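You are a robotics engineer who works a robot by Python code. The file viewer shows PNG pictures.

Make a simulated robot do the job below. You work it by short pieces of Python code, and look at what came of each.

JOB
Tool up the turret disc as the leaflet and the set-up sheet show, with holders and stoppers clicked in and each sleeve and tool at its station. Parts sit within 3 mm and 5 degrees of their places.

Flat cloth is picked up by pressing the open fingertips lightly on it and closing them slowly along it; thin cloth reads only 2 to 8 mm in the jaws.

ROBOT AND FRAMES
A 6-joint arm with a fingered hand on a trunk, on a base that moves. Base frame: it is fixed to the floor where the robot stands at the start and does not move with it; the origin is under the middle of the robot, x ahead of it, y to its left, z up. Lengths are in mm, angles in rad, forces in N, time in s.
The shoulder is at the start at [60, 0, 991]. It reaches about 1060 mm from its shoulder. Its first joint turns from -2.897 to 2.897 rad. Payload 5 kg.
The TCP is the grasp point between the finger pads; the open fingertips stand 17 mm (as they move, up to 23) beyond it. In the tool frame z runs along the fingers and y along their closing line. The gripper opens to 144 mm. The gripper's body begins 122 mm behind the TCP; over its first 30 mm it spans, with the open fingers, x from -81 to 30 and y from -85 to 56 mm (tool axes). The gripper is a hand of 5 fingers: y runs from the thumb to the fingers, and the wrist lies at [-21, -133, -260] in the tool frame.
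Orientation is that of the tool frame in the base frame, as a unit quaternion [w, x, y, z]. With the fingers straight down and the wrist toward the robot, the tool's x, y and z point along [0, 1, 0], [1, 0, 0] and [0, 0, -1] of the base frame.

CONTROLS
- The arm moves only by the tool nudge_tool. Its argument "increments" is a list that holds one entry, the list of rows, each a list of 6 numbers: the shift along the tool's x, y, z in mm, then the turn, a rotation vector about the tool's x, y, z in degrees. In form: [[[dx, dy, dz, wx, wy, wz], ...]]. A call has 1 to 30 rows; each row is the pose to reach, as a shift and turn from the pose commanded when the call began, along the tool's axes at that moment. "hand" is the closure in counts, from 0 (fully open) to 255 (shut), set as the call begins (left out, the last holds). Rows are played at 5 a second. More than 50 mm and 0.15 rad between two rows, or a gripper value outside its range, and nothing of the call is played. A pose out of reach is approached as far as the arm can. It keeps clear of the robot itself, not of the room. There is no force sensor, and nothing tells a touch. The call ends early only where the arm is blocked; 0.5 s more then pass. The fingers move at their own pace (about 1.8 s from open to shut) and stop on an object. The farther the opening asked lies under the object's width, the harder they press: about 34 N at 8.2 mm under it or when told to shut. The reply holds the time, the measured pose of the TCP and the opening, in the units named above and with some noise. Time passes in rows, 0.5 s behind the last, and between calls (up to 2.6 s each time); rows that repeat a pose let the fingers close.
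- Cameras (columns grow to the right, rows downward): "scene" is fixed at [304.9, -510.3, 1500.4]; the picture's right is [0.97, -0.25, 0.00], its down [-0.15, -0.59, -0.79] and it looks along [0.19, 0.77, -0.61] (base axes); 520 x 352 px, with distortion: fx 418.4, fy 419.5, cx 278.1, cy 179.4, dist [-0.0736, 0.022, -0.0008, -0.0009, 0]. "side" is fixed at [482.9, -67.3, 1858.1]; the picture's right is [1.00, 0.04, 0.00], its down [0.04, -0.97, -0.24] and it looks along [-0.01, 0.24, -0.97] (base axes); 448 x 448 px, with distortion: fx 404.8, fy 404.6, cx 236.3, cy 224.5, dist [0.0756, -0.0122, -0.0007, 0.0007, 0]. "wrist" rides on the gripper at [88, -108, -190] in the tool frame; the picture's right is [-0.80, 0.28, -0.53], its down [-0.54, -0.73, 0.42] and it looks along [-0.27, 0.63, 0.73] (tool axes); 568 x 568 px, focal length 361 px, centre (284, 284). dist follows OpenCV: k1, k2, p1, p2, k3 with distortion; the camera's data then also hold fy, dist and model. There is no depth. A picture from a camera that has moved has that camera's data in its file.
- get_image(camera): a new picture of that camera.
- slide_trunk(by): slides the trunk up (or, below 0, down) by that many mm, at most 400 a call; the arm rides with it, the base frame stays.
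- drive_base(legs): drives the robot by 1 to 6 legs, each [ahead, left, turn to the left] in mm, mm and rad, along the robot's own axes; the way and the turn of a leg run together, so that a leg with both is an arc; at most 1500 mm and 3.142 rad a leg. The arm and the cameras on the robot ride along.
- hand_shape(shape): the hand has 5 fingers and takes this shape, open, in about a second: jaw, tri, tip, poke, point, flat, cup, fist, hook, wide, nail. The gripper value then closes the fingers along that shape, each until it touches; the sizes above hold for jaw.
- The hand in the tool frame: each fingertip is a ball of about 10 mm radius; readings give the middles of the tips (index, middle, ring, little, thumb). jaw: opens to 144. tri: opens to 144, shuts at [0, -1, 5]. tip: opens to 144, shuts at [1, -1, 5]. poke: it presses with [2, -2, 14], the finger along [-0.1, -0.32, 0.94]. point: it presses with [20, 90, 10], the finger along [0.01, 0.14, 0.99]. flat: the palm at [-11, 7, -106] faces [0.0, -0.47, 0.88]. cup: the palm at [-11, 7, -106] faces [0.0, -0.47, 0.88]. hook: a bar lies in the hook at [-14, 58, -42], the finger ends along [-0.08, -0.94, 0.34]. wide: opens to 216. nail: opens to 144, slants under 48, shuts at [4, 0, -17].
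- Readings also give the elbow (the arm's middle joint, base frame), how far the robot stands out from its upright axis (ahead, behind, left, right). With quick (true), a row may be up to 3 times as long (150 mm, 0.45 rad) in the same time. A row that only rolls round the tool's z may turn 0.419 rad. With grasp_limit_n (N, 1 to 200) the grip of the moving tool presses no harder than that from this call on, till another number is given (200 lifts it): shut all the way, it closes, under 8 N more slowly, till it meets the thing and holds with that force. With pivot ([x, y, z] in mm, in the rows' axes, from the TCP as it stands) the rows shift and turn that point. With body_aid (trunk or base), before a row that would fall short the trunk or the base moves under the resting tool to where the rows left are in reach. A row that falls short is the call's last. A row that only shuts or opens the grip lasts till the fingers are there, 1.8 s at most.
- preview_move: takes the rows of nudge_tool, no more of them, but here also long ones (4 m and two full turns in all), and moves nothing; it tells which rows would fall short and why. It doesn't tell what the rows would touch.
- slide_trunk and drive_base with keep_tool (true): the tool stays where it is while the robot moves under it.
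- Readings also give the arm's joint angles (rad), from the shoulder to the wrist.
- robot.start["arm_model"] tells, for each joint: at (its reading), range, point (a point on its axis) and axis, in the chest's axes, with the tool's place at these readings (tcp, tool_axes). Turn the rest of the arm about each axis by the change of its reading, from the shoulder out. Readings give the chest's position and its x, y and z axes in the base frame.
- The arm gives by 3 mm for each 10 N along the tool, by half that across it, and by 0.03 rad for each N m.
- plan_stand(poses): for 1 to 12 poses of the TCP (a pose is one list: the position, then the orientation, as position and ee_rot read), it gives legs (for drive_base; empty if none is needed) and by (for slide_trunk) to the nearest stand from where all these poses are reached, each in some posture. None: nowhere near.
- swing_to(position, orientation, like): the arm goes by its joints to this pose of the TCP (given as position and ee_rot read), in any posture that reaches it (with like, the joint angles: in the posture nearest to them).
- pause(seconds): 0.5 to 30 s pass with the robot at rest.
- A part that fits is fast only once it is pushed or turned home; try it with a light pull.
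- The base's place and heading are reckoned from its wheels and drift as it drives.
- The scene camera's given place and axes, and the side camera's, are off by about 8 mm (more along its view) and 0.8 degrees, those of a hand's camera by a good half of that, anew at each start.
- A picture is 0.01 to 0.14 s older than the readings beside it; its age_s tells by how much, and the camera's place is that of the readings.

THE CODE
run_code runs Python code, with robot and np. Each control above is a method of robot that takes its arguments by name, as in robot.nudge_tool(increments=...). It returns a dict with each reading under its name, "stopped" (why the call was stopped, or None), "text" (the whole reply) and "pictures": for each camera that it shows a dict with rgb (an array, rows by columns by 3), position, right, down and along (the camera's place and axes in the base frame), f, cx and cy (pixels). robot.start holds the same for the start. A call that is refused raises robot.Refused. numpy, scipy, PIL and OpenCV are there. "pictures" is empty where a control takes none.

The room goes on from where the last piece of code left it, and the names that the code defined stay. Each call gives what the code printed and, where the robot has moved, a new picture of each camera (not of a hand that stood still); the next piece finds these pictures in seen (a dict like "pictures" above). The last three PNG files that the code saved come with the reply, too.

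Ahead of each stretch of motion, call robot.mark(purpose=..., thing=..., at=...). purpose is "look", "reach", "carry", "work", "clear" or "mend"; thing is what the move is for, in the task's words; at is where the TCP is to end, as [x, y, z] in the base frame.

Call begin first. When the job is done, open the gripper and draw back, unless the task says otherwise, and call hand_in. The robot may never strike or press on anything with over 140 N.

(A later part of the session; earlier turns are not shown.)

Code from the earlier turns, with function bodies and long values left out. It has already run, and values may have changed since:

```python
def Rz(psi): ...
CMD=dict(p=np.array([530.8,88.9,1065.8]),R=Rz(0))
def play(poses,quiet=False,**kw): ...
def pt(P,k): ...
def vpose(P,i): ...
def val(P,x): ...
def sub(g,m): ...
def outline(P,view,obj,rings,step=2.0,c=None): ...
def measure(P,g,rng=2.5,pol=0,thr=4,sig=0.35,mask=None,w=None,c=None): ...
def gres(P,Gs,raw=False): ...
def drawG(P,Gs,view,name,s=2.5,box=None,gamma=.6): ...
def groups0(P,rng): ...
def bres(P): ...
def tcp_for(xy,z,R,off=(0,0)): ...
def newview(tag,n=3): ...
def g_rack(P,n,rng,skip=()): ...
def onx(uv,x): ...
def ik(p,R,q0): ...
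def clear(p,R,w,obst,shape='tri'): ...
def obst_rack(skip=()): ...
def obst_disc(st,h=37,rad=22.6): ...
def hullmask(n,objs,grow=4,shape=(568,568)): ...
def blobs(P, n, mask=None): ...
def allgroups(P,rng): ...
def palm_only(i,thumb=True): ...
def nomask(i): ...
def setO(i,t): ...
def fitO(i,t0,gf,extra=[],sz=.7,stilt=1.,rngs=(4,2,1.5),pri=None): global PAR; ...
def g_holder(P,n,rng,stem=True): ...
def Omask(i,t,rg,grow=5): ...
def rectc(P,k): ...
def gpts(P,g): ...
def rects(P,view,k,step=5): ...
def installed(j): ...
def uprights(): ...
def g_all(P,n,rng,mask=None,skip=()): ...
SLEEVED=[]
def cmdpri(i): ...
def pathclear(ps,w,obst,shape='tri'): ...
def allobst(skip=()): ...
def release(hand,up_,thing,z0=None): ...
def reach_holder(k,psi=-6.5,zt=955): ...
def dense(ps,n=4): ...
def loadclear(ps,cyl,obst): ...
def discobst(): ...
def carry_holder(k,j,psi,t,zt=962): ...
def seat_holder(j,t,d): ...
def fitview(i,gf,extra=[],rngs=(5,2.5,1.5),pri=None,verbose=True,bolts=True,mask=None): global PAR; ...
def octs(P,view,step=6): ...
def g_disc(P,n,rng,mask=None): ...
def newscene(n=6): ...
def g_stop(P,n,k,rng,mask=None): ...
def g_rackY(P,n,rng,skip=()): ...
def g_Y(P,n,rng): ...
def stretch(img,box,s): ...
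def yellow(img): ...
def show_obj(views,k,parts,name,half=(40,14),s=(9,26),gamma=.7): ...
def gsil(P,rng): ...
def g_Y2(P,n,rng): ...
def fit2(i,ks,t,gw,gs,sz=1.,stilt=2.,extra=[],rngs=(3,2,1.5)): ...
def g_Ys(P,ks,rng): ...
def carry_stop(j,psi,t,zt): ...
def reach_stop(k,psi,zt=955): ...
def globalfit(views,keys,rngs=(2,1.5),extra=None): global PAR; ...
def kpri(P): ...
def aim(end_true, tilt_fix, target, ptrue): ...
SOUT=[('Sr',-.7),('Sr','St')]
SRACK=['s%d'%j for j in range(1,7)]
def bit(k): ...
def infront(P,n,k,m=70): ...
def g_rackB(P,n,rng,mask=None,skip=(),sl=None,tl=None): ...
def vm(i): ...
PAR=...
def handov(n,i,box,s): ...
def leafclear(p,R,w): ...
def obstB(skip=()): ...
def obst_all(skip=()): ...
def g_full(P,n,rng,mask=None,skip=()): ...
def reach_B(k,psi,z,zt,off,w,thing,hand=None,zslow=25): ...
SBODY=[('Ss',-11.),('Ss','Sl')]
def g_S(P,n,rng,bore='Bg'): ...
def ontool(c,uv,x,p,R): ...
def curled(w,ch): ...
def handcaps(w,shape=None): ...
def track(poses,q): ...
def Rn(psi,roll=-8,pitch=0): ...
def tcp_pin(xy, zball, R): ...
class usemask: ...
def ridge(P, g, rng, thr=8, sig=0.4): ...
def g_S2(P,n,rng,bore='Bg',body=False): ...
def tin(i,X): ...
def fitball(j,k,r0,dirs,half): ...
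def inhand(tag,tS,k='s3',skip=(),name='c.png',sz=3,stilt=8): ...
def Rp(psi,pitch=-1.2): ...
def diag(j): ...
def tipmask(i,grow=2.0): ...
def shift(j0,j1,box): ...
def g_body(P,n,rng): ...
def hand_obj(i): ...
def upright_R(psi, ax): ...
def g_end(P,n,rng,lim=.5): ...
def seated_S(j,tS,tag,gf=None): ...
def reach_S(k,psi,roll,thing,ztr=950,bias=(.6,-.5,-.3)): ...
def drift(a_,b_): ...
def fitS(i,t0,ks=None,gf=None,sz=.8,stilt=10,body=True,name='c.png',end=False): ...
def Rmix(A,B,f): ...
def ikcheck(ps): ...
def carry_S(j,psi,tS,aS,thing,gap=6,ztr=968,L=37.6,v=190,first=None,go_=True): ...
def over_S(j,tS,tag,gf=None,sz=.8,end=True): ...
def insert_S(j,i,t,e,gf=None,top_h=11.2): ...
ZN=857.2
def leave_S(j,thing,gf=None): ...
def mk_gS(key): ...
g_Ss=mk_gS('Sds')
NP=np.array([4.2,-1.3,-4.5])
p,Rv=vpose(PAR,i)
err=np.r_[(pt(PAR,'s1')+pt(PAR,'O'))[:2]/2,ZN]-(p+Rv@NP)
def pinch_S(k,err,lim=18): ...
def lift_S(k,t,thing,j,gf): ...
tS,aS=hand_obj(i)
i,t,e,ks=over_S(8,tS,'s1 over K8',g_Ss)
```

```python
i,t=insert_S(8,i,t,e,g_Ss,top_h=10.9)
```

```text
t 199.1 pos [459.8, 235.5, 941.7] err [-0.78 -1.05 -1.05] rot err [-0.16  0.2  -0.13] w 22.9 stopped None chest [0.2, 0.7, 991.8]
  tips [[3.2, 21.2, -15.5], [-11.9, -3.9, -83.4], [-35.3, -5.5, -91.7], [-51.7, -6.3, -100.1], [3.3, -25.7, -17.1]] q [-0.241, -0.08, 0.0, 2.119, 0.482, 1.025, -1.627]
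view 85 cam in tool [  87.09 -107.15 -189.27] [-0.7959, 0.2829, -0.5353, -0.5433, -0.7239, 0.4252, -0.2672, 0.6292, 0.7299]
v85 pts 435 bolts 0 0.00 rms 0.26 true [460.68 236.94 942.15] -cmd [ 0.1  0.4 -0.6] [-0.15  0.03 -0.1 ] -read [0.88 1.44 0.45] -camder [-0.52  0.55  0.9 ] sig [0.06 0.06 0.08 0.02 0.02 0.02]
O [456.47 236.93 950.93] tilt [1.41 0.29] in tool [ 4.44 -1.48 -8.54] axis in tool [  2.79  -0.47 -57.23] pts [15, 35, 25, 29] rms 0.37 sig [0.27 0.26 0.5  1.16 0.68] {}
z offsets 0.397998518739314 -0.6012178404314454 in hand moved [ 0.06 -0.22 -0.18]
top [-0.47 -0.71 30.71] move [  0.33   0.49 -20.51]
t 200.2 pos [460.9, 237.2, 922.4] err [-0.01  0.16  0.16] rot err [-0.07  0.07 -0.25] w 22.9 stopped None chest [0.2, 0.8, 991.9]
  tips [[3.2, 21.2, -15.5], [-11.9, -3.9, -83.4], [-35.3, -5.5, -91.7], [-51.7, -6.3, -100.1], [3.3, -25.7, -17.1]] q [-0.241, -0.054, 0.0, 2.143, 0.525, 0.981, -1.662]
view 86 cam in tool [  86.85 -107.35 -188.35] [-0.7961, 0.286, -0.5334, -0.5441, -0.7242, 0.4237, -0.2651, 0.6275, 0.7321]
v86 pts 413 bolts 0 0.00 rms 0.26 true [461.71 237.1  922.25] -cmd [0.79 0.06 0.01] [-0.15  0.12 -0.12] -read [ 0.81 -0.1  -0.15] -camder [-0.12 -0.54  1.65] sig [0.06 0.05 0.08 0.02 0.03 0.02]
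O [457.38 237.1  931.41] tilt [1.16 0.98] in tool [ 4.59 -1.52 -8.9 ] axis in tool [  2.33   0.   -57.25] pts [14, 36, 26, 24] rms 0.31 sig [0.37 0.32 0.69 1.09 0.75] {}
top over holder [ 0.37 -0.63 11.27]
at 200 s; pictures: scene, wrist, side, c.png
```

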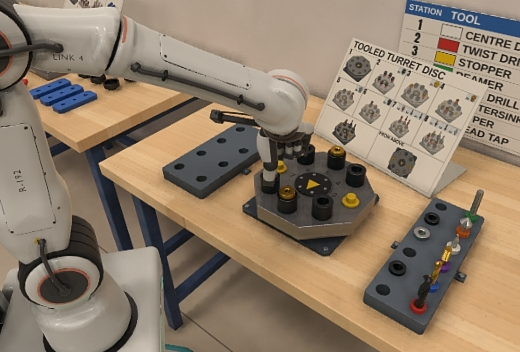

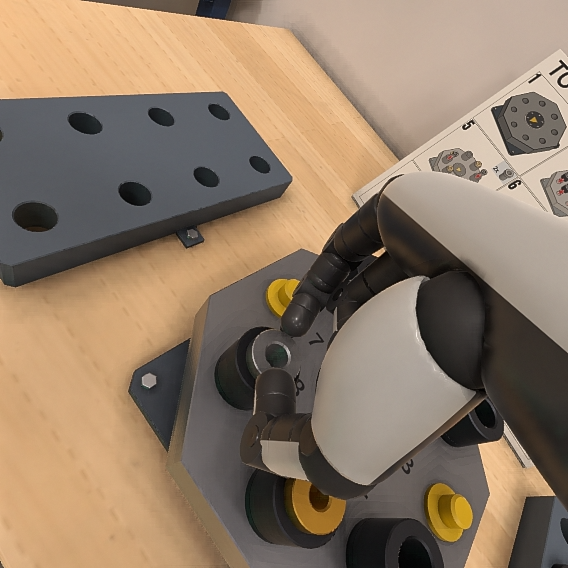

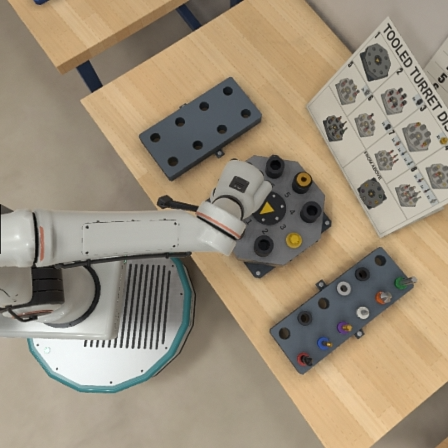

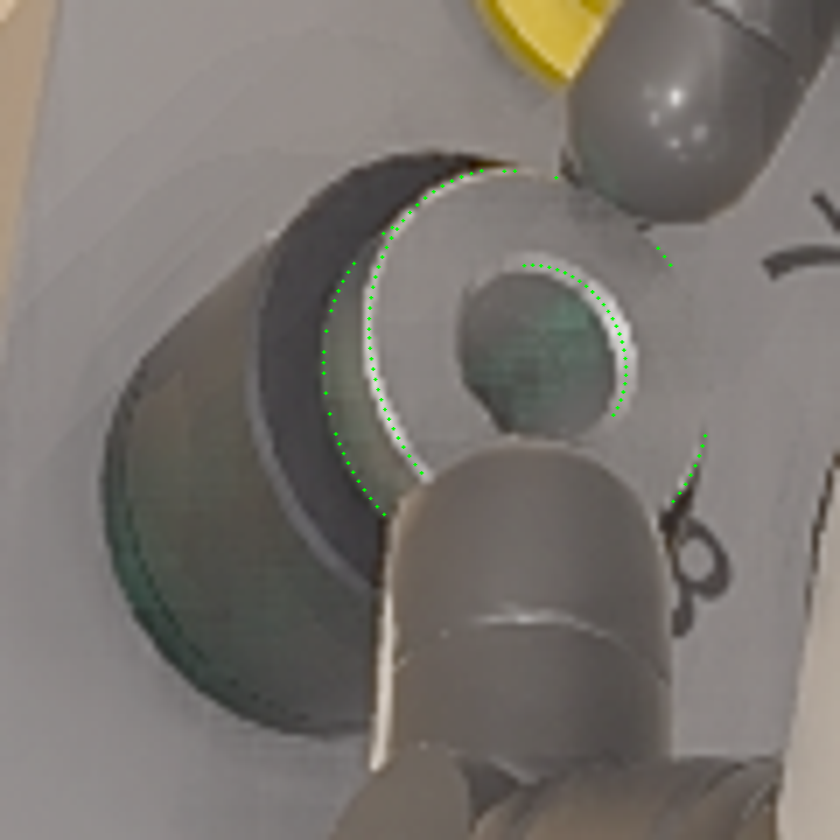

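```python
SLEEVED.append(8)
leave_S(8,'silver sleeve',g_Ss)
i,err=reach_S('s4',75,0,'silver sleeve',ztr=952,bias=(.6,-.4,-.2))
```

```text
t 202.3 pos [460.9, 237.4, 950.4] err [-0.01  0.36  0.16] rot err [-0.07  0.07 -0.14] w 42.1 stopped None chest [0.2, 0.7, 991.8]
  tips [[1.3, 30.7, -15.8], [-12.4, -4.6, -67.1], [-34.5, -10.1, -78.1], [-50.9, -11.7, -88.5], [1.8, -33.4, -17.9]] q [-0.241, -0.087, 0.0, 2.107, 0.464, 1.042, -1.616]
view 87 cam in tool [  85.91 -108.21 -188.73] [-0.7961, 0.284, -0.5344, -0.5429, -0.7253, 0.4233, -0.2674, 0.6271, 0.7316]
v87 pts 424 bolts 0 0.00 rms 0.24 true [461.13 236.69 949.81] -cmd [ 0.22 -0.35 -0.43] [-0.15 -0.04 -0.09] -read [ 0.23 -0.71 -0.59] -camder [-1.64  0.32  0.79] sig [0.06 0.06 0.09 0.02 0.02 0.02]
O [457.42 237.33 930.92] tilt [0.15 1.32] in tool [ 2.51 -1.06 19.07] axis in tool [  2.25   1.12 -57.24] pts [30, 41, 23, 23] rms 0.34 sig [0.36 0.31 0.78 0.86 0.76] {}
top over holder [ 0.41 -0.4  10.78]
rows 13 clear (9.6, 's5') leaf 121.8 q [ 0.14  0.81  0.    1.09  0.26  1.47 -2.1 ] 0.0 59
t 205.4 pos [752.2, 36.8, 850.9] err [ 1.12 -1.52 -2.  ] rot err [ 0.14  0.21 -0.06] w 42.1 stopped None chest [1.9, 0.3, 992.8]
  tips [[1.3, 30.7, -15.8], [-12.4, -4.6, -67.1], [-34.5, -10.1, -78.1], [-50.9, -11.7, -88.5], [1.8, -33.4, -17.9]] q [0.143, 0.808, 0.0, 1.093, 0.26, 1.468, -2.103]
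view 88 cam in tool [  88.2  -104.84 -190.78] [-0.7963, 0.2859, -0.5331, -0.5427, -0.7269, 0.4209, -0.2672, 0.6245, 0.7339]
v88 pts 558 bolts 0 0.00 rms 0.48 true [752.48  37.49 851.77] -cmd [ 1.39 -0.83 -1.13] [ 0.24 -0.63 -0.18] -read [0.28 0.69 0.87] -camder [-0.22 -1.68  0.48] sig [0.02 0.03 0.08 0.03 0.04 0.01]
to go [-0.74  0.44  0.98] s4 in tool [  4.96  -1.02 -11.77]
at 205 s; pictures: scene, wrist, side, c.png
```

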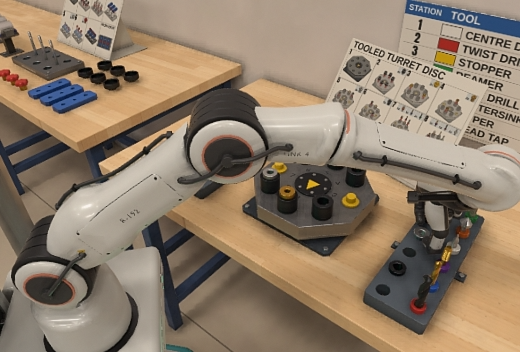

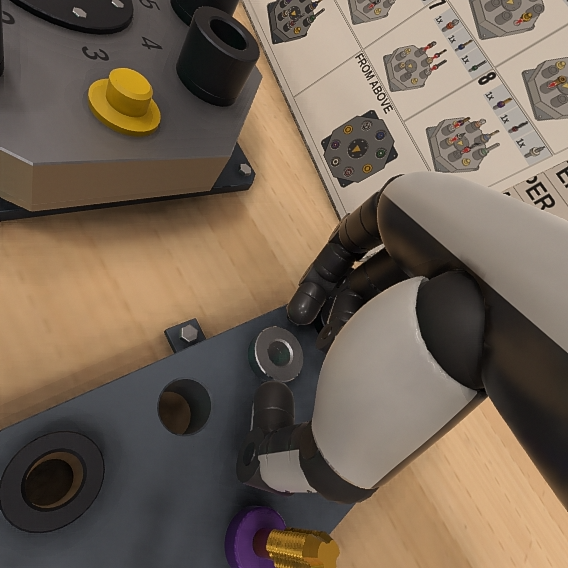

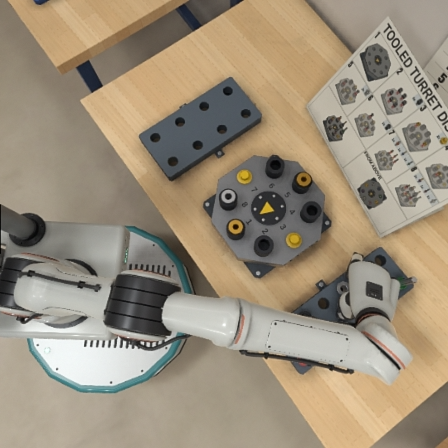

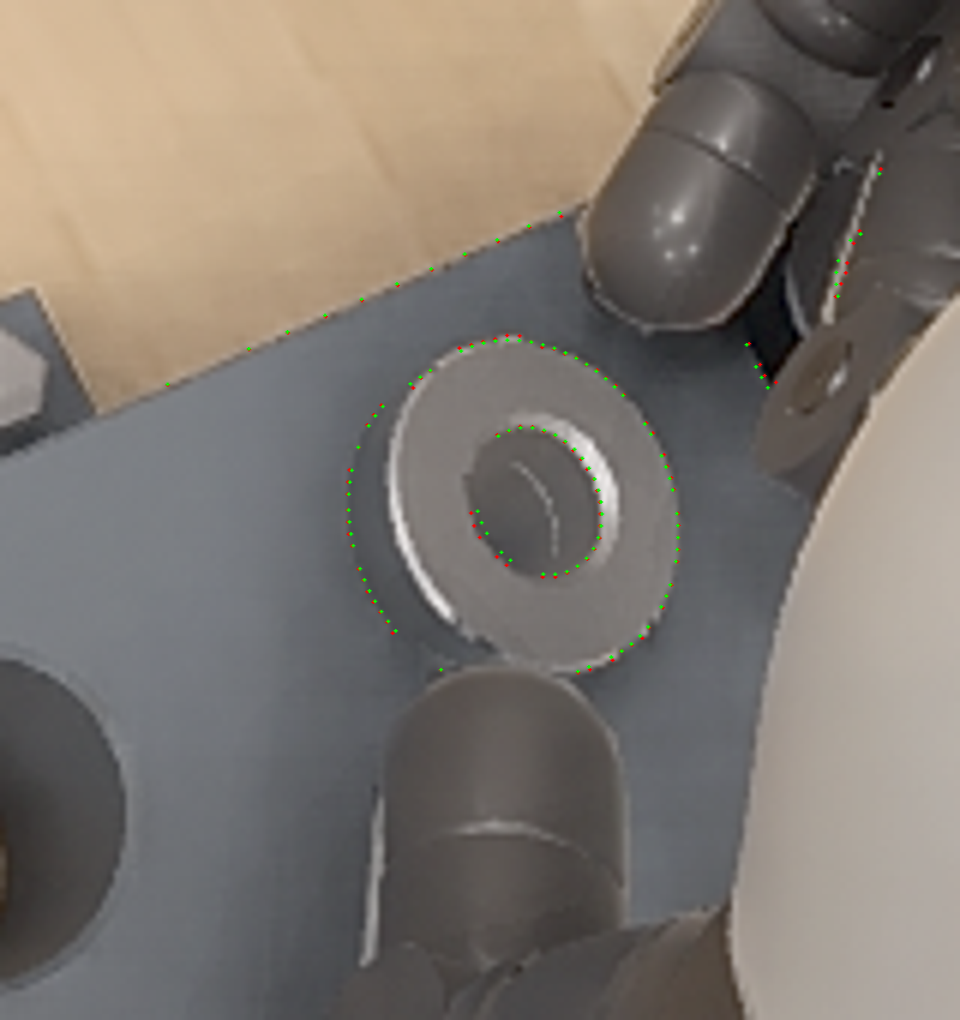

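```python
def lift_S(k,t,thing,j,gf):
    R=CMD['R']; p0=CMD['p'].copy(); K=pt(PAR,'K%d'%j)
    robot.mark(purpose='carry',thing=thing,at=[float(x) for x in np.r_[K[:2],931.2]-R@np.array([4.6,-1.4,-8.6])])
    r=play([(p0+[.4*min(1,d/14),0,d],R) for d in (3,8,15,23,30,34)])
    t=t+[.6,-.4,1.2]; i=newview(k+' lifted',4); m=Omask(i,t,SOUT+SBODY)
    fitview(i,lambda P,n,rng:g_full(P,n,rng,m,(k,)),pri=cmdpri(i),mask=m)
    t,e=fitS(i,t,newscene(5),gf,sz=.7,stilt=4); return i,t
i,t=pinch_S('s4',err*[1,1,.5]); assert t[2]<-9.3
i,t=lift_S('s4',t,'silver sleeve',4,g_Ss)
```

```text
t 207.4 pos [751.4, 38.6, 854.3] err [ 1.06 -0.16  0.91] rot err [ 0.13  0.1  -0.06] w 25.4 stopped None chest [1.7, 0.2, 992.8]
  tips [[4.1, 20.6, -16.3], [-12.2, -4.9, -71.8], [-34.8, -8.3, -82.5], [-51.7, -10.6, -92.7], [3.5, -27.0, -17.9]] q [0.141, 0.803, 0.0, 1.098, 0.26, 1.468, -2.103]
view 89 cam in tool [  88.12 -106.74 -187.99] [-0.7962, 0.2837, -0.5344, -0.5416, -0.7279, 0.4204, -0.2698, 0.6242, 0.7332]
v89 pts 555 bolts 1 1.33 rms 0.47 true [751.32  37.85 854.07] -cmd [ 0.98 -0.91  0.68] [ 0.14 -0.71 -0.21] -read [-0.08 -0.75 -0.23] -camder [-0.64 -1.01  2.  ] sig [0.02 0.03 0.07 0.03 0.04 0.01]
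in tool [ 3.76 -1.1  -9.46]
t 209.8 pos [750.0, 39.1, 885.7] err [-0.74  0.34 -1.69] rot err [ 0.13  0.1  -0.06] w 21.7 stopped None chest [1.9, 0.3, 992.8]
  tips [[3.8, 21.1, -15.5], [-11.0, -3.1, -82.4], [-35.3, -6.4, -91.8], [-53.0, -8.5, -99.9], [3.0, -26.3, -17.0]] q [0.141, 0.775, 0.0, 1.061, 0.223, 1.531, -2.084]
view 90 cam in tool [  86.07 -106.29 -191.19] [-0.7956, 0.2839, -0.5352, -0.5423, -0.7275, 0.4203, -0.27, 0.6247, 0.7327]
v90 pts 573 bolts 3 0.73 rms 0.48 true [750.67  38.44 886.7 ] -cmd [-0.07 -0.32 -0.69] [ 0.3  -0.56 -0.17] -read [ 0.67 -0.66  1.  ] -camder [-2.13 -0.93 -0.1 ] sig [0.03 0.04 0.1  0.04 0.05 0.01]
O [745.8   38.15 895.41] tilt [-1.97 -1.23] in tool [ 4.56 -1.49 -8.75] axis in tool [  1.24   2.02 -57.25] pts [33, 36, 25, 18, 32, 21] rms 0.29 sig [0.25 0.25 0.45 0.34 0.24] {}
end [746.61  36.86 857.84]
at 210 s; pictures: scene, wrist, side, c.png
```

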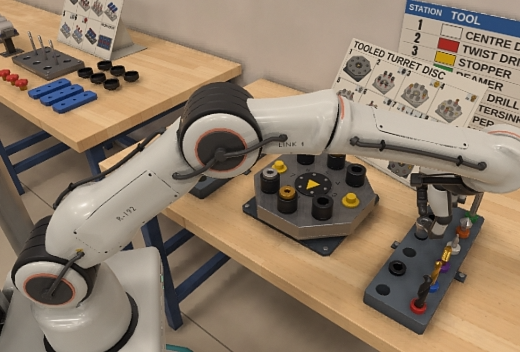

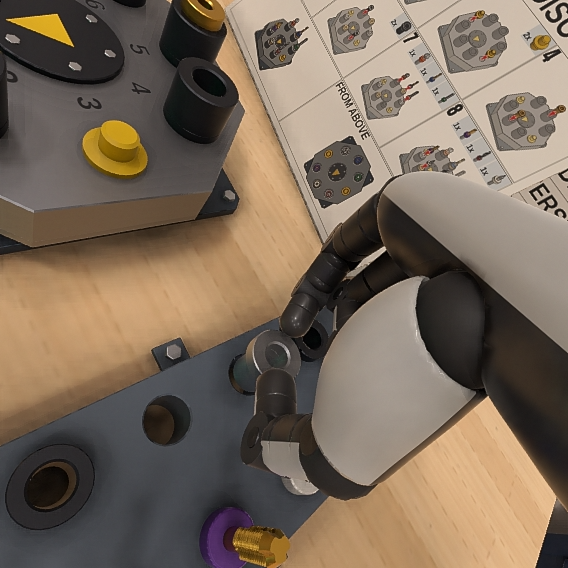

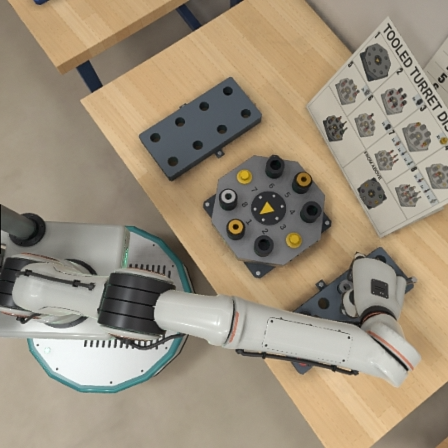

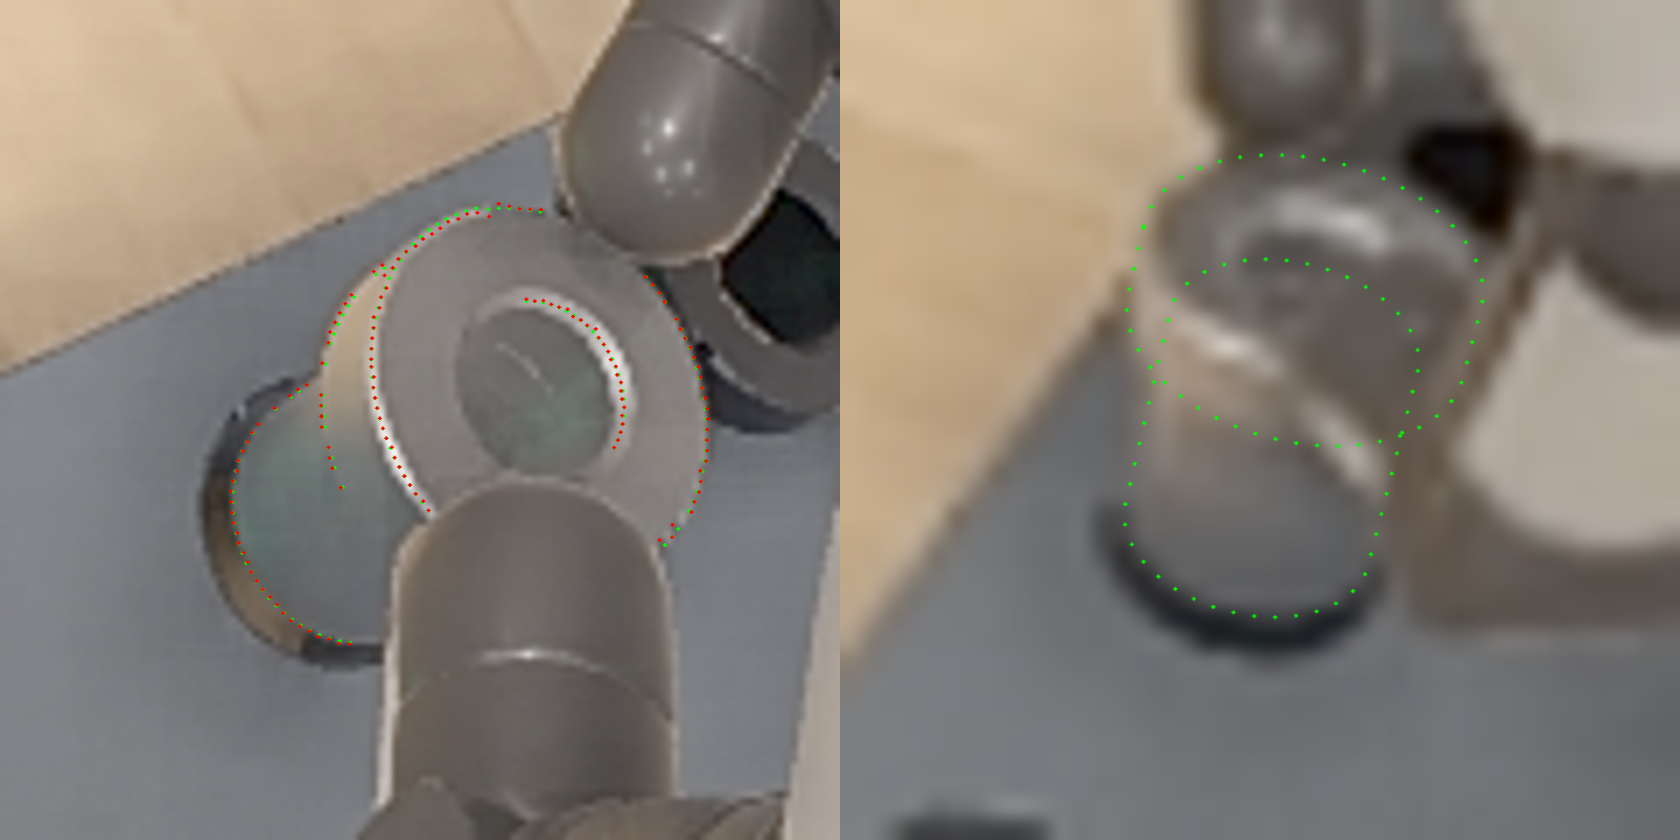

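```python
SRACK.remove('s4'); tS,aS=hand_obj(i); aS=aS+[.015,-.008,0]; aS/=np.linalg.norm(aS)
r=carry_S(4,68,tS,aS,'silver sleeve',ztr=968,gap=6.5)
i,t,e,ks=over_S(4,tS,'s4 over K4',g_Ss)
```

```text
rows 11 load (5.8, 'st4') hand (22.4, 't3b') leaf 146.3 ik ((53.3, [0.14, 0.76, 0.0, 0.96, 0.16, 1.65, -2.06]), 0.11)
t 212.5 pos [663.4, 216.0, 954.0] err [-0.05  1.07 -1.37] rot err [-0.17  0.22 -0.03] w 21.6 stopped None chest [1.6, 0.7, 992.8]
  tips [[2.7, 21.6, -14.4], [-12.3, -3.3, -83.2], [-35.2, -6.1, -93.1], [-53.0, -8.5, -99.9], [3.0, -26.3, -17.0]] q [-0.126, 0.422, 0.0, 1.459, 0.363, 1.229, -1.684]
view 91 cam in tool [  86.45 -107.53 -190.48] [-0.7969, 0.2832, -0.5336, -0.5421, -0.7252, 0.4247, -0.2667, 0.6277, 0.7314]
v91 pts 640 bolts 6 0.33 rms 0.31 true [663.49 215.23 954.54] -cmd [ 0.04  0.3  -0.83] [-0.12  0.06  0.08] -read [ 0.09 -0.77  0.54] -camder [-1.48 -0.71  0.1 ] sig [0.04 0.04 0.08 0.03 0.03 0.02]
O [659.31 215.32 962.75] tilt [-0.86  0.33] in tool [ 4.21 -1.27 -8.1 ] axis in tool [  2.12   2.35 -57.21] pts [33, 35, 26, 22, 34, 16] rms 0.34 sig [0.24 0.22 0.42 0.35 0.25] {}
end [659.1  214.76 925.16]
end - K [-0.48 -0.16  5.02]
at 212 s; pictures: scene, wrist, side, c.png
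```

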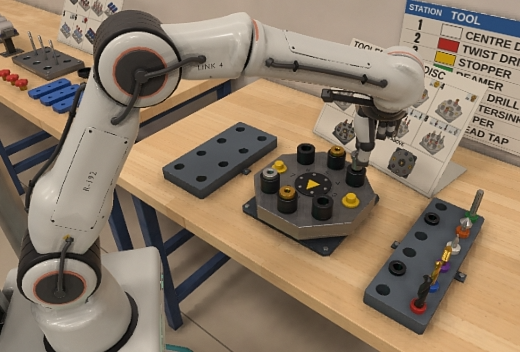

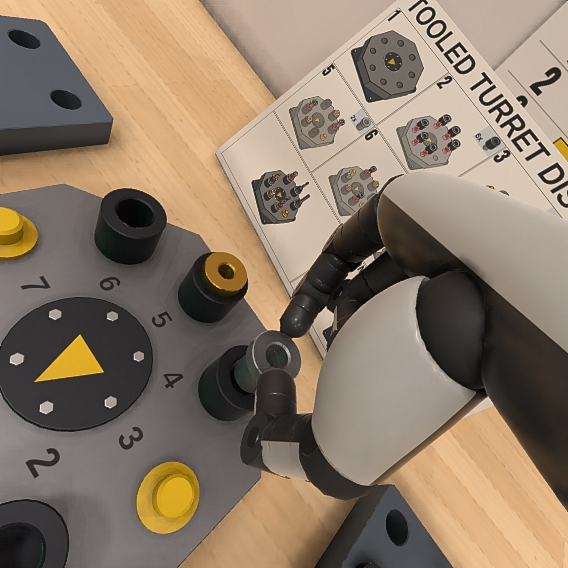

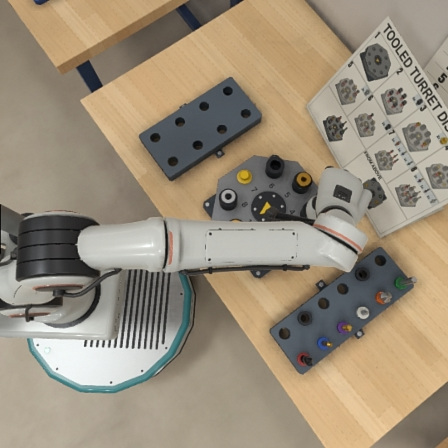

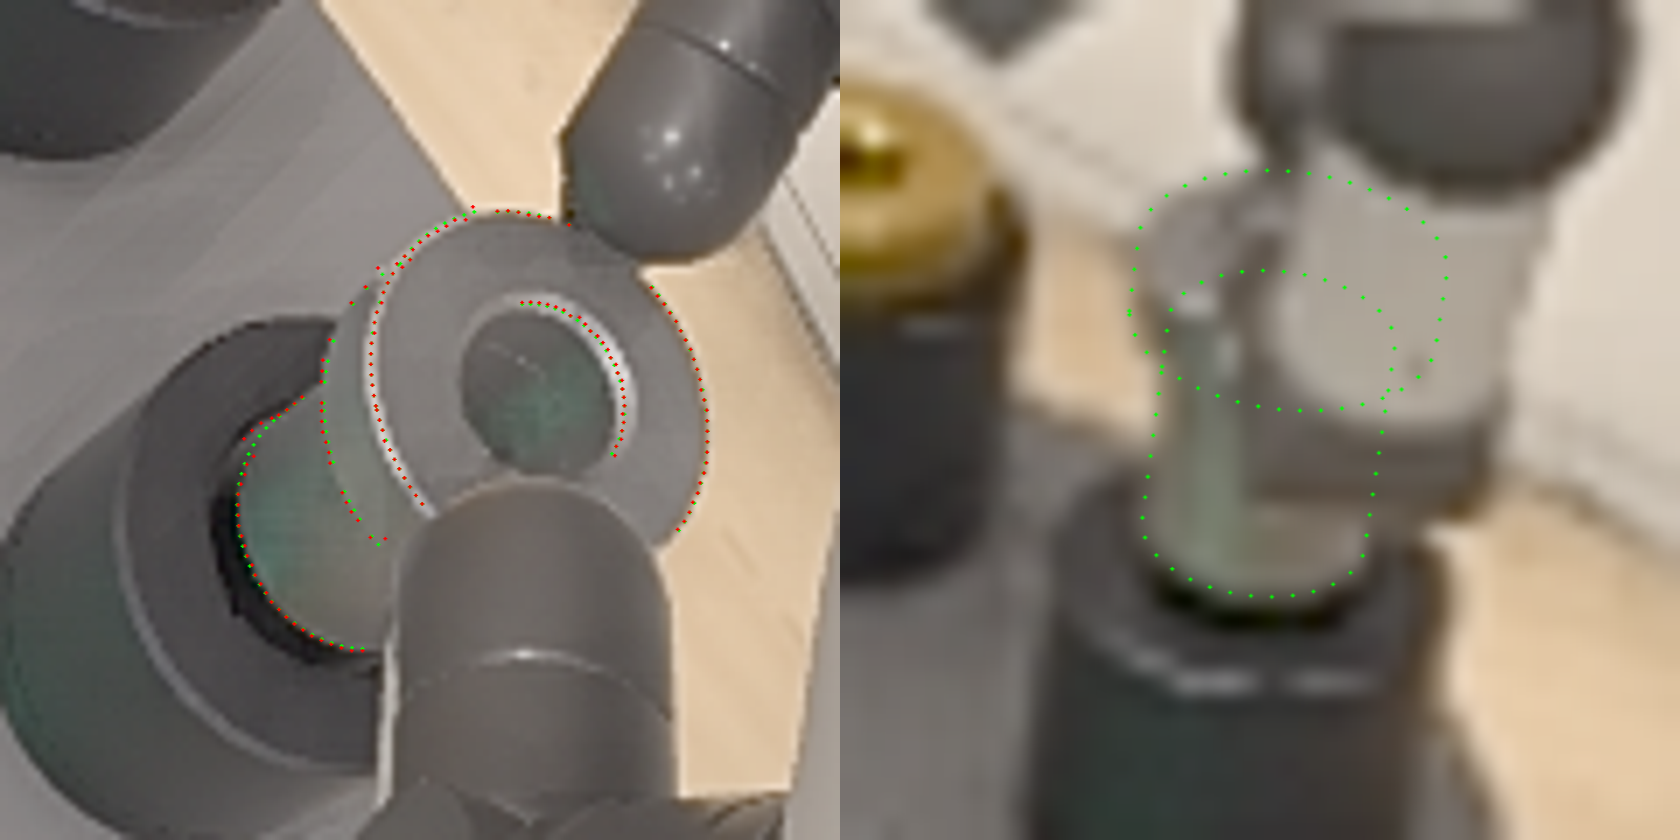

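```python
i,t=insert_S(4,i,t,e,g_Ss,top_h=10.9)
assert PAR['Oz']-PAR['zK']<12.6
SLEEVED.append(4)
leave_S(4,'silver sleeve',g_Ss)
i,err=reach_S('s2',68,0,'black sleeve',ztr=952,bias=(.6,-.5,-.2))
```

```text
t 213.6 pos [663.4, 215.5, 943.6] err [-0.36  0.85 -0.77] rot err [-0.09  0.01  0.06] w 21.6 stopped None chest [1.5, 0.8, 992.8]
  tips [[2.7, 21.6, -14.4], [-12.3, -3.3, -83.2], [-35.2, -6.1, -93.1], [-53.0, -8.5, -99.9], [3.0, -26.3, -17.0]] q [-0.12, 0.422, 0.0, 1.492, 0.407, 1.194, -1.717]
view 92 cam in tool [  86.94 -107.67 -188.91] [-0.7954, 0.2838, -0.5356, -0.5426, -0.7272, 0.4205, -0.2701, 0.625, 0.7324]
v92 pts 616 bolts 5 0.23 rms 0.28 true [663.86 214.98 943.4 ] -cmd [ 0.1   0.33 -0.97] [-0.19 -0.29  0.09] -read [ 0.46 -0.52 -0.2 ] -camder [-1.07  0.37  0.98] sig [0.04 0.04 0.08 0.03 0.03 0.02]
O [659.52 214.87 951.64] tilt [ 0.4  -0.05] in tool [ 4.24 -1.37 -8.17] axis in tool [  1.68   2.02 -57.24] pts [32, 35, 25, 28] rms 0.30 sig [0.28 0.25 0.46 0.91 0.56] {}
z offsets -0.8300740359771908 -0.9733738390052622 in hand moved [ 0.03 -0.1  -0.07]
top [-0.02 -0.   31.46] move [  0.02   0.   -21.26]
t 214.7 pos [663.4, 214.3, 922.3] err [-0.38 -0.35 -0.81] rot err [-0.25 -0.18 -0.17] w 21.3 stopped None chest [1.5, 0.8, 992.9]
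  tips [[2.7, 21.6, -14.4], [-12.3, -3.3, -83.2], [-35.2, -6.1, -93.1], [-53.0, -8.5, -99.9], [3.0, -26.3, -17.0]] q [-0.119, 0.44, 0.0, 1.52, 0.44, 1.154, -1.742]
view 93 cam in tool [  85.66 -107.   -189.62] [-0.7958, 0.2859, -0.5339, -0.5451, -0.7223, 0.4256, -0.2639, 0.6297, 0.7307]
v93 pts 617 bolts 5 0.28 rms 0.31 true [663.98 214.58 922.64] -cmd [ 0.2  -0.07 -0.47] [-0.18 -0.32  0.09] -read [0.58 0.28 0.34] -camder [-1.69 -0.63  0.59] sig [0.03 0.04 0.07 0.03 0.03 0.02]
O [659.75 214.38 931.07] tilt [-0.17  0.59] in tool [ 4.11 -1.4  -8.37] axis in tool [  1.28   2.81 -57.22] pts [33, 36, 26, 26] rms 0.35 sig [0.31 0.27 0.54 0.89 0.57] {}
top over holder [ 0.17 -0.53 10.93]
t 216.8 pos [663.2, 214.8, 950.6] err [-0.58  0.15 -0.51] rot err [-0.25 -0.18 -0.17] w 41.8 stopped None chest [1.5, 0.8, 992.8]
  tips [[1.2, 32.4, -16.9], [-12.2, -4.7, -67.1], [-34.5, -10.4, -79.8], [-51.7, -11.9, -86.9], [2.4, -33.3, -17.1]] q [-0.12, 0.417, 0.0, 1.484, 0.396, 1.206, -1.71]
view 94 cam in tool [  86.36 -107.11 -188.7 ] [-0.7957, 0.2865, -0.5336, -0.5452, -0.7227, 0.4248, -0.264, 0.6289, 0.7313]
v94 pts 608 bolts 6 0.25 rms 0.29 true [663.6  215.15 950.43] -cmd [-0.18  0.5  -0.68] [-0.18 -0.32  0.09] -read [ 0.4   0.35 -0.17] -camder [-1.11 -0.58  1.08] sig [0.04 0.04 0.08 0.03 0.03 0.02]
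O [659.92 214.4  931.07] tilt [0.7  1.04] in tool [ 2.54 -2.89 19.34] axis in tool [  0.52   2.18 -57.26] pts [29, 41, 24, 20] rms 0.30 sig [0.38 0.31 0.75 0.85 0.71] {}
top over holder [ 0.35 -0.52 10.93]
rows 11 clear (10.7, 't3b') leaf 158.2 q [ 0.29  0.53  0.    1.54  0.36  1.32 -2.19] 0.0 78
t 219.5 pos [656.1, -37.1, 851.4] err [-0.98 -0.17 -1.5 ] rot err [ 0.25  0.07 -0.01] w 41.8 stopped None chest [1.5, 0.1, 992.8]
  tips [[1.2, 32.4, -16.9], [-12.2, -4.7, -67.1], [-34.5, -10.4, -79.8], [-51.7, -11.9, -86.9], [2.4, -33.3, -17.1]] q [0.29, 0.531, 0.0, 1.546, 0.36, 1.321, -2.196]
view 95 cam in tool [  87.24 -105.79 -190.94] [-0.7969, 0.284, -0.5332, -0.5413, -0.7276, 0.4215, -0.2682, 0.6245, 0.7335]
v95 pts 438 bolts 1 0.46 rms 0.41 true [657.3  -36.27 852.59] -cmd [ 0.21  0.66 -0.31] [ 0.06  0.04 -0.05] -read [1.2  0.83 1.19] -camder [-0.26 -0.13  0.58] sig [0.06 0.05 0.11 0.04 0.04 0.03]
to go [ 0.39 -1.16  0.1 ] s2 in tool [  3.41  -2.23 -10.89]
at 219 s; pictures: scene, wrist, side, c.png
```

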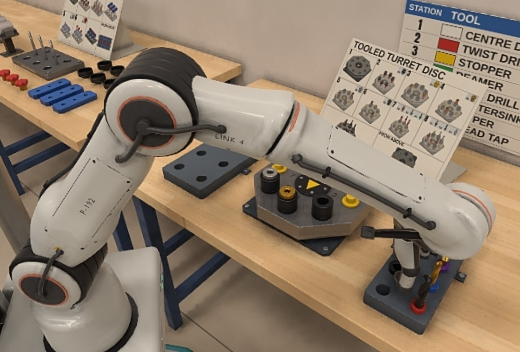

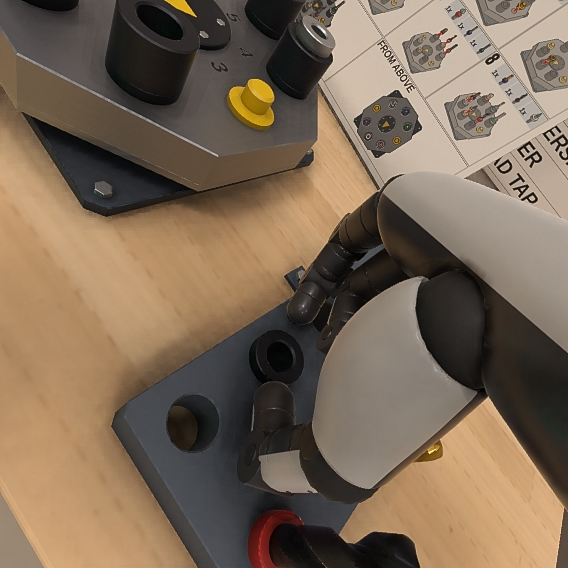

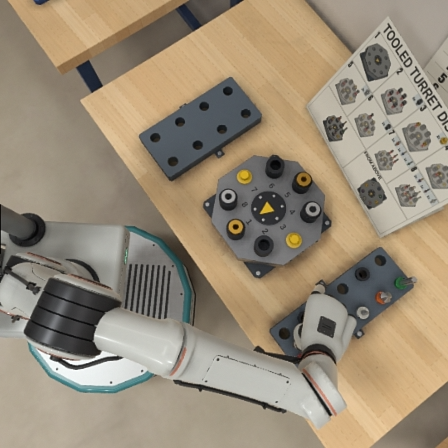

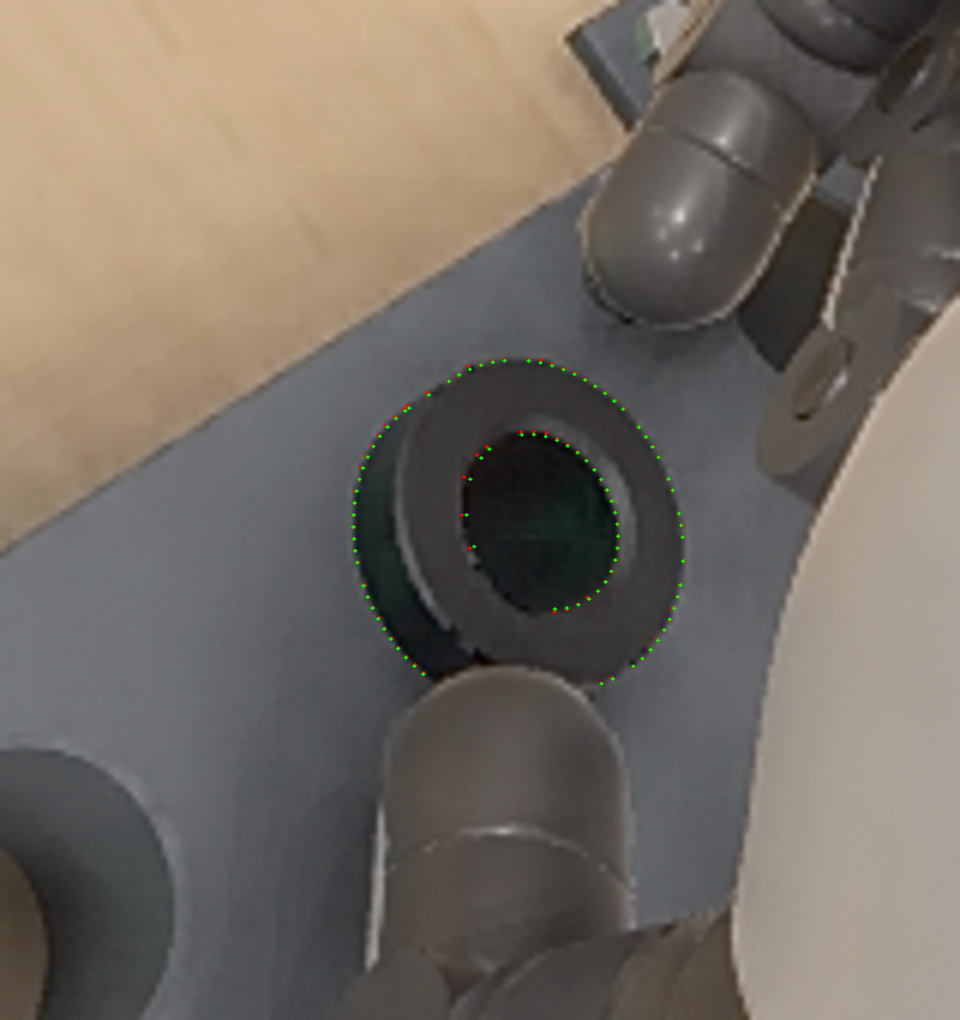

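```python
PAR.update(Bbf=8.9,Bbn=9.8,Scb=16.5)
def g_Sb(P,n,rng):
    i=int(n[1:]); Gs=[]
    with usemask(i,tipmask(i)):
        g=outline(P,n,'O',[('Sr',-.7)],1.5); Gs.append(measure(P,sub(g,g['nr']@[.95,-.3]>.15),rng,0,thr=4,sig=.4))
        g=outline(P,n,'O',[('Scb',-.4)],1.5); Gs.append(ridge(P,sub(g,g['nr']@[-.95,-.1]>.5),min(rng,2),thr=5,sig=.5))
        g=outline(P,n,'O',[('Bbf',-1.)],1.2); Gs.append(measure(P,sub(g,g['nr']@[.9,-.4]>.2),rng,1,thr=5,sig=.35))
        g=outline(P,n,'O',[('Bbn',-.2)],1.2); Gs.append(measure(P,sub(g,g['nr']@[.9,-.4]<-.3),rng,1,thr=5,sig=.45))
        g=outline(P,n,'O',[('Sr','St')],1.5); Gs.append(measure(P,sub(g,g['nr']@[-.95,-.1]>.45),rng,0,thr=3,sig=.7))
    return Gs
Gs,t=fitO(i,tin(i,pt(PAR,'s2')),g_Sb,['Bbf','Bbn','Scb'],sz=.15,stilt=.2,rngs=(2,1.5,1.5))
i,t=pinch_S('s2',err*[1,1,.5]); assert t[2]<-9.3
i,t=lift_S('s2',t,'black sleeve',2,g_Sb)
```

```text
O [653.29 -36.93 863.49] tilt [-0.01  0.04] in tool [  3.48  -2.11 -10.89] axis in tool [  0.03   0.07 -57.3 ] pts [44, 34, 28, 27, 33] rms 0.36 sig [0.14 0.1  0.15 0.19 0.2  0.12 0.16 0.16] {'Bbf': 8.95, 'Bbn': 9.98, 'Scb': 16.73}
t 221.0 pos [657.8, -38.1, 853.9] err [ 0.33 -0.01  0.95] rot err [ 0.22 -0.04 -0.01] w 25.5 stopped None chest [1.5, 0.1, 992.9]
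  tips [[3.3, 22.0, -16.5], [-11.7, -4.7, -71.7], [-34.7, -8.8, -82.8], [-51.8, -11.1, -92.2], [3.2, -26.2, -17.7]] q [0.291, 0.534, 0.0, 1.541, 0.358, 1.325, -2.196]
view 96 cam in tool [  85.82 -106.71 -188.25] [-0.7975, 0.2838, -0.5324, -0.5408, -0.7276, 0.4222, -0.2676, 0.6246, 0.7337]
v96 pts 436 bolts 1 0.53 rms 0.43 true [658.34 -37.61 853.27] -cmd [0.87 0.48 0.32] [ 0.06 -0.07 -0.06] -read [ 0.54  0.49 -0.63] -camder [-1.73  0.82  1.52] sig [0.06 0.05 0.12 0.03 0.04 0.02]
in tool [  4.87  -1.37 -10.21]
t 222.7 pos [657.2, -38.4, 886.1] err [-0.67 -0.31 -0.85] rot err [ 0.22 -0.04 -0.01] w 22.6 stopped None chest [1.6, 0.0, 992.8]
  tips [[3.8, 20.6, -15.4], [-11.6, -3.9, -79.1], [-36.2, -8.0, -88.7], [-52.1, -9.0, -96.9], [2.4, -26.5, -17.3]] q [0.293, 0.497, 0.0, 1.511, 0.316, 1.386, -2.169]
view 97 cam in tool [  87.34 -106.66 -191.05] [-0.7968, 0.2852, -0.5328, -0.5421, -0.727, 0.4215, -0.2671, 0.6246, 0.7338]
v97 pts 462 bolts 4 0.30 rms 0.46 true [657.86 -38.   886.25] -cmd [-0.01  0.09 -0.7 ] [-0.05 -0.09 -0.06] -read [0.66 0.4  0.15] -camder [-0.18  0.07 -0.51] sig [0.06 0.05 0.11 0.02 0.04 0.02]
O [651.79 -37.55 895.07] tilt [-0.04 -3.02] in tool [ 5.78 -1.87 -8.83] axis in tool [  2.71  -1.11 -57.22] pts [27, 33, 29, 18, 26, 24, 8] rms 0.47 sig [0.28 0.2  0.45 0.4  0.27] {}
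end [653.77 -37.58 857.52]
at 223 s; pictures: scene, wrist, side, c.png
```

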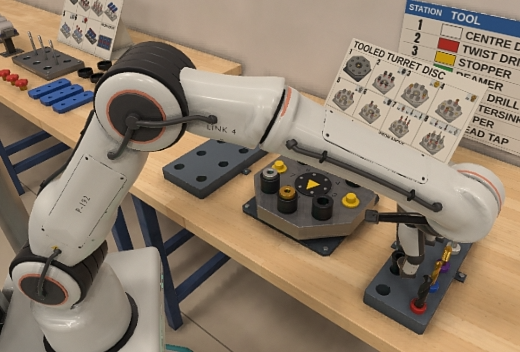

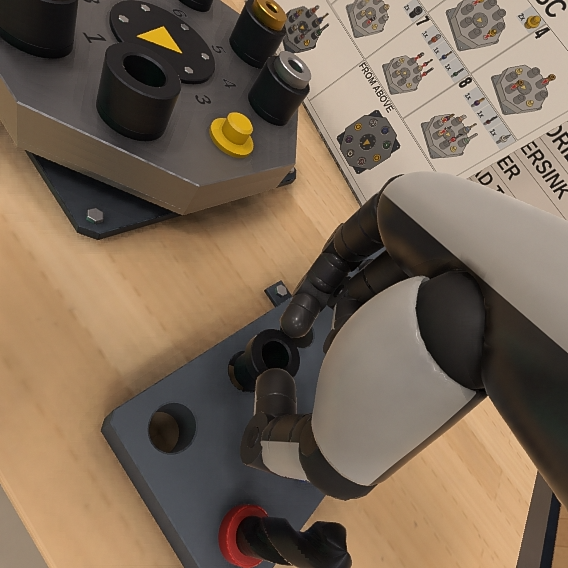

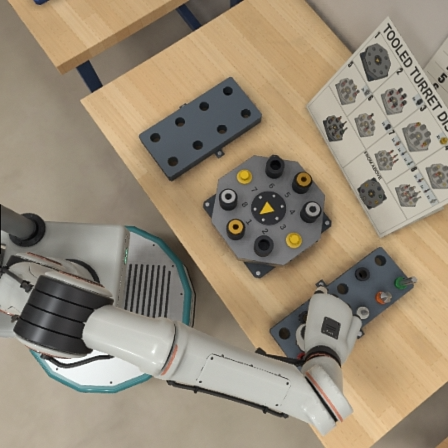

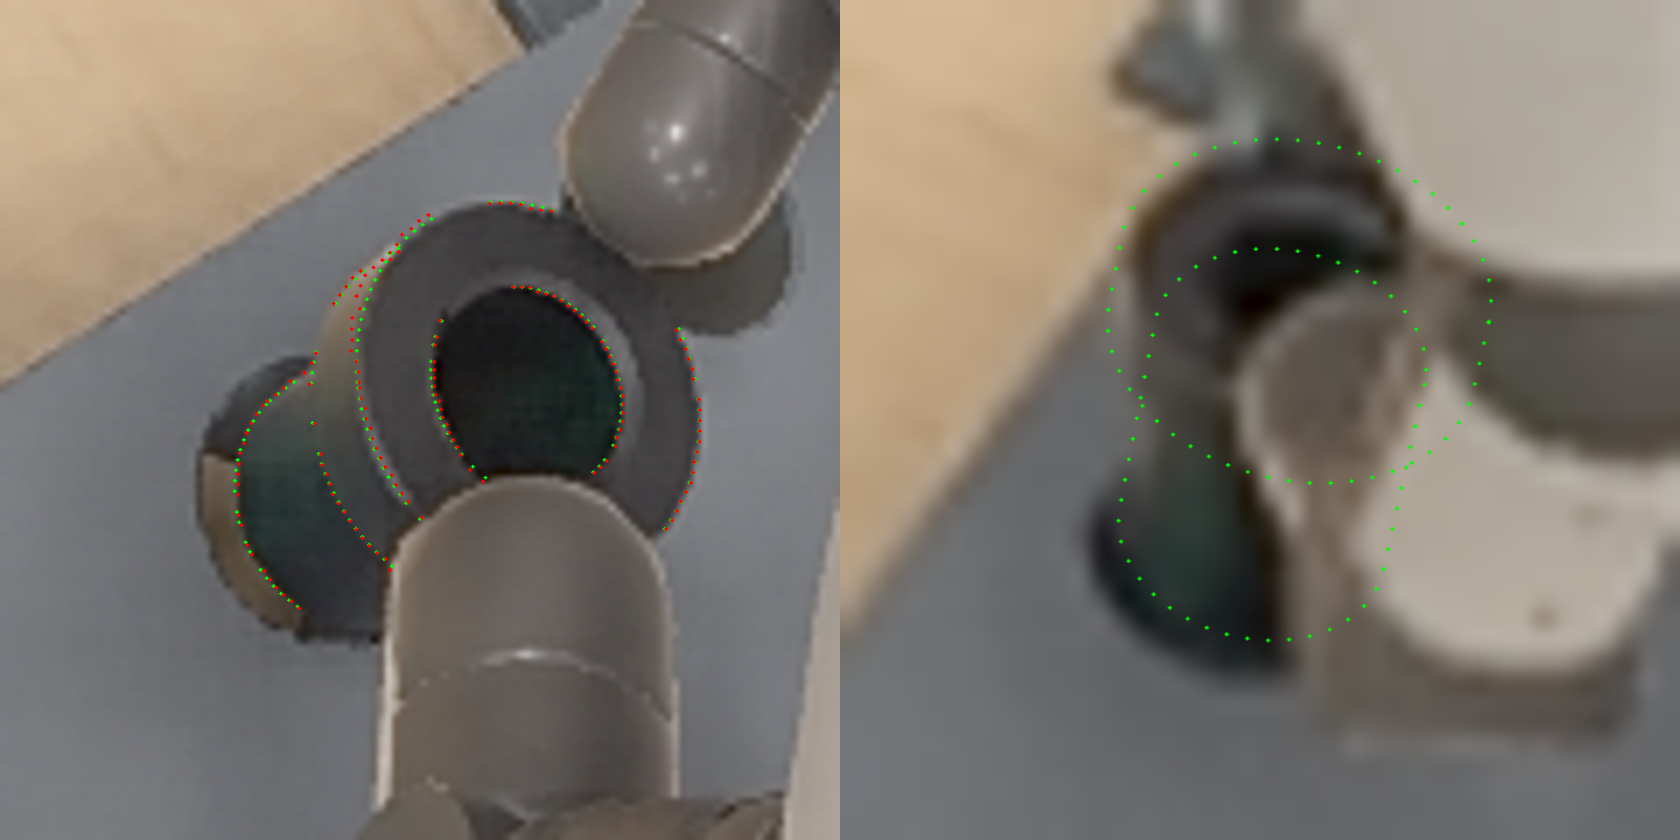

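```python
SRACK.remove('s2'); tS,aS=hand_obj(i); iL=i; aS=aS+[.008,0,0]; aS/=np.linalg.norm(aS)
r=carry_S(2,68,tS,aS,'black sleeve',ztr=968,gap=6.5)
i,t,e,ks=over_S(2,tS,'s2 over K2',g_Sb); drift(iL,i)
```

```text
rows 10 load (5.8, 'st2') hand (17.4, 't1b') leaf 252.5 ik ((75.9, [0.29, 0.45, 0.0, 1.43, 0.24, 1.5, -2.13]), 0.1)
t 225.1 pos [551.3, 125.2, 952.1] err [-0.53  0.38 -2.97] rot err [ 0.01 -0.12  0.21] w 22.4 stopped None chest [1.0, 0.3, 992.9]
  tips [[4.0, 21.0, -15.1], [-11.5, -3.2, -83.5], [-36.7, -5.7, -92.3], [-51.9, -7.4, -100.2], [2.7, -24.8, -16.9]] q [0.016, 0.126, 0.0, 1.845, 0.337, 1.272, -1.848]
view 98 cam in tool [  86.45 -106.25 -191.73] [-0.7969, 0.2848, -0.5328, -0.5414, -0.7279, 0.4207, -0.268, 0.6237, 0.7342]
v98 pts 751 bolts 6 0.27 rms 0.38 true [551.98 124.97 953.56] -cmd [ 0.15  0.15 -1.51] [-0.2  -0.15  0.13] -read [ 0.68 -0.23  1.46] -camder [-1.29 -0.31  0.3 ] sig [0.05 0.05 0.1  0.02 0.03 0.01]
O [546.45 125.63 962.4 ] tilt [0.13 0.73] in tool [ 5.83 -1.64 -8.51] axis in tool [  2.23  -1.09 -57.25] pts [31, 32, 31, 21, 34, 31, 9] rms 0.37 sig [0.23 0.2  0.44 0.31 0.27] {}
end [545.97 125.72 924.8 ]
end - K [-1.03  0.49  4.66]
drift px: bore [-0.02 -0.08] index [ 0.03 -0.11] thumb [-0.01 -0.18]
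at 225 s; pictures: scene, wrist, side, c.png
```

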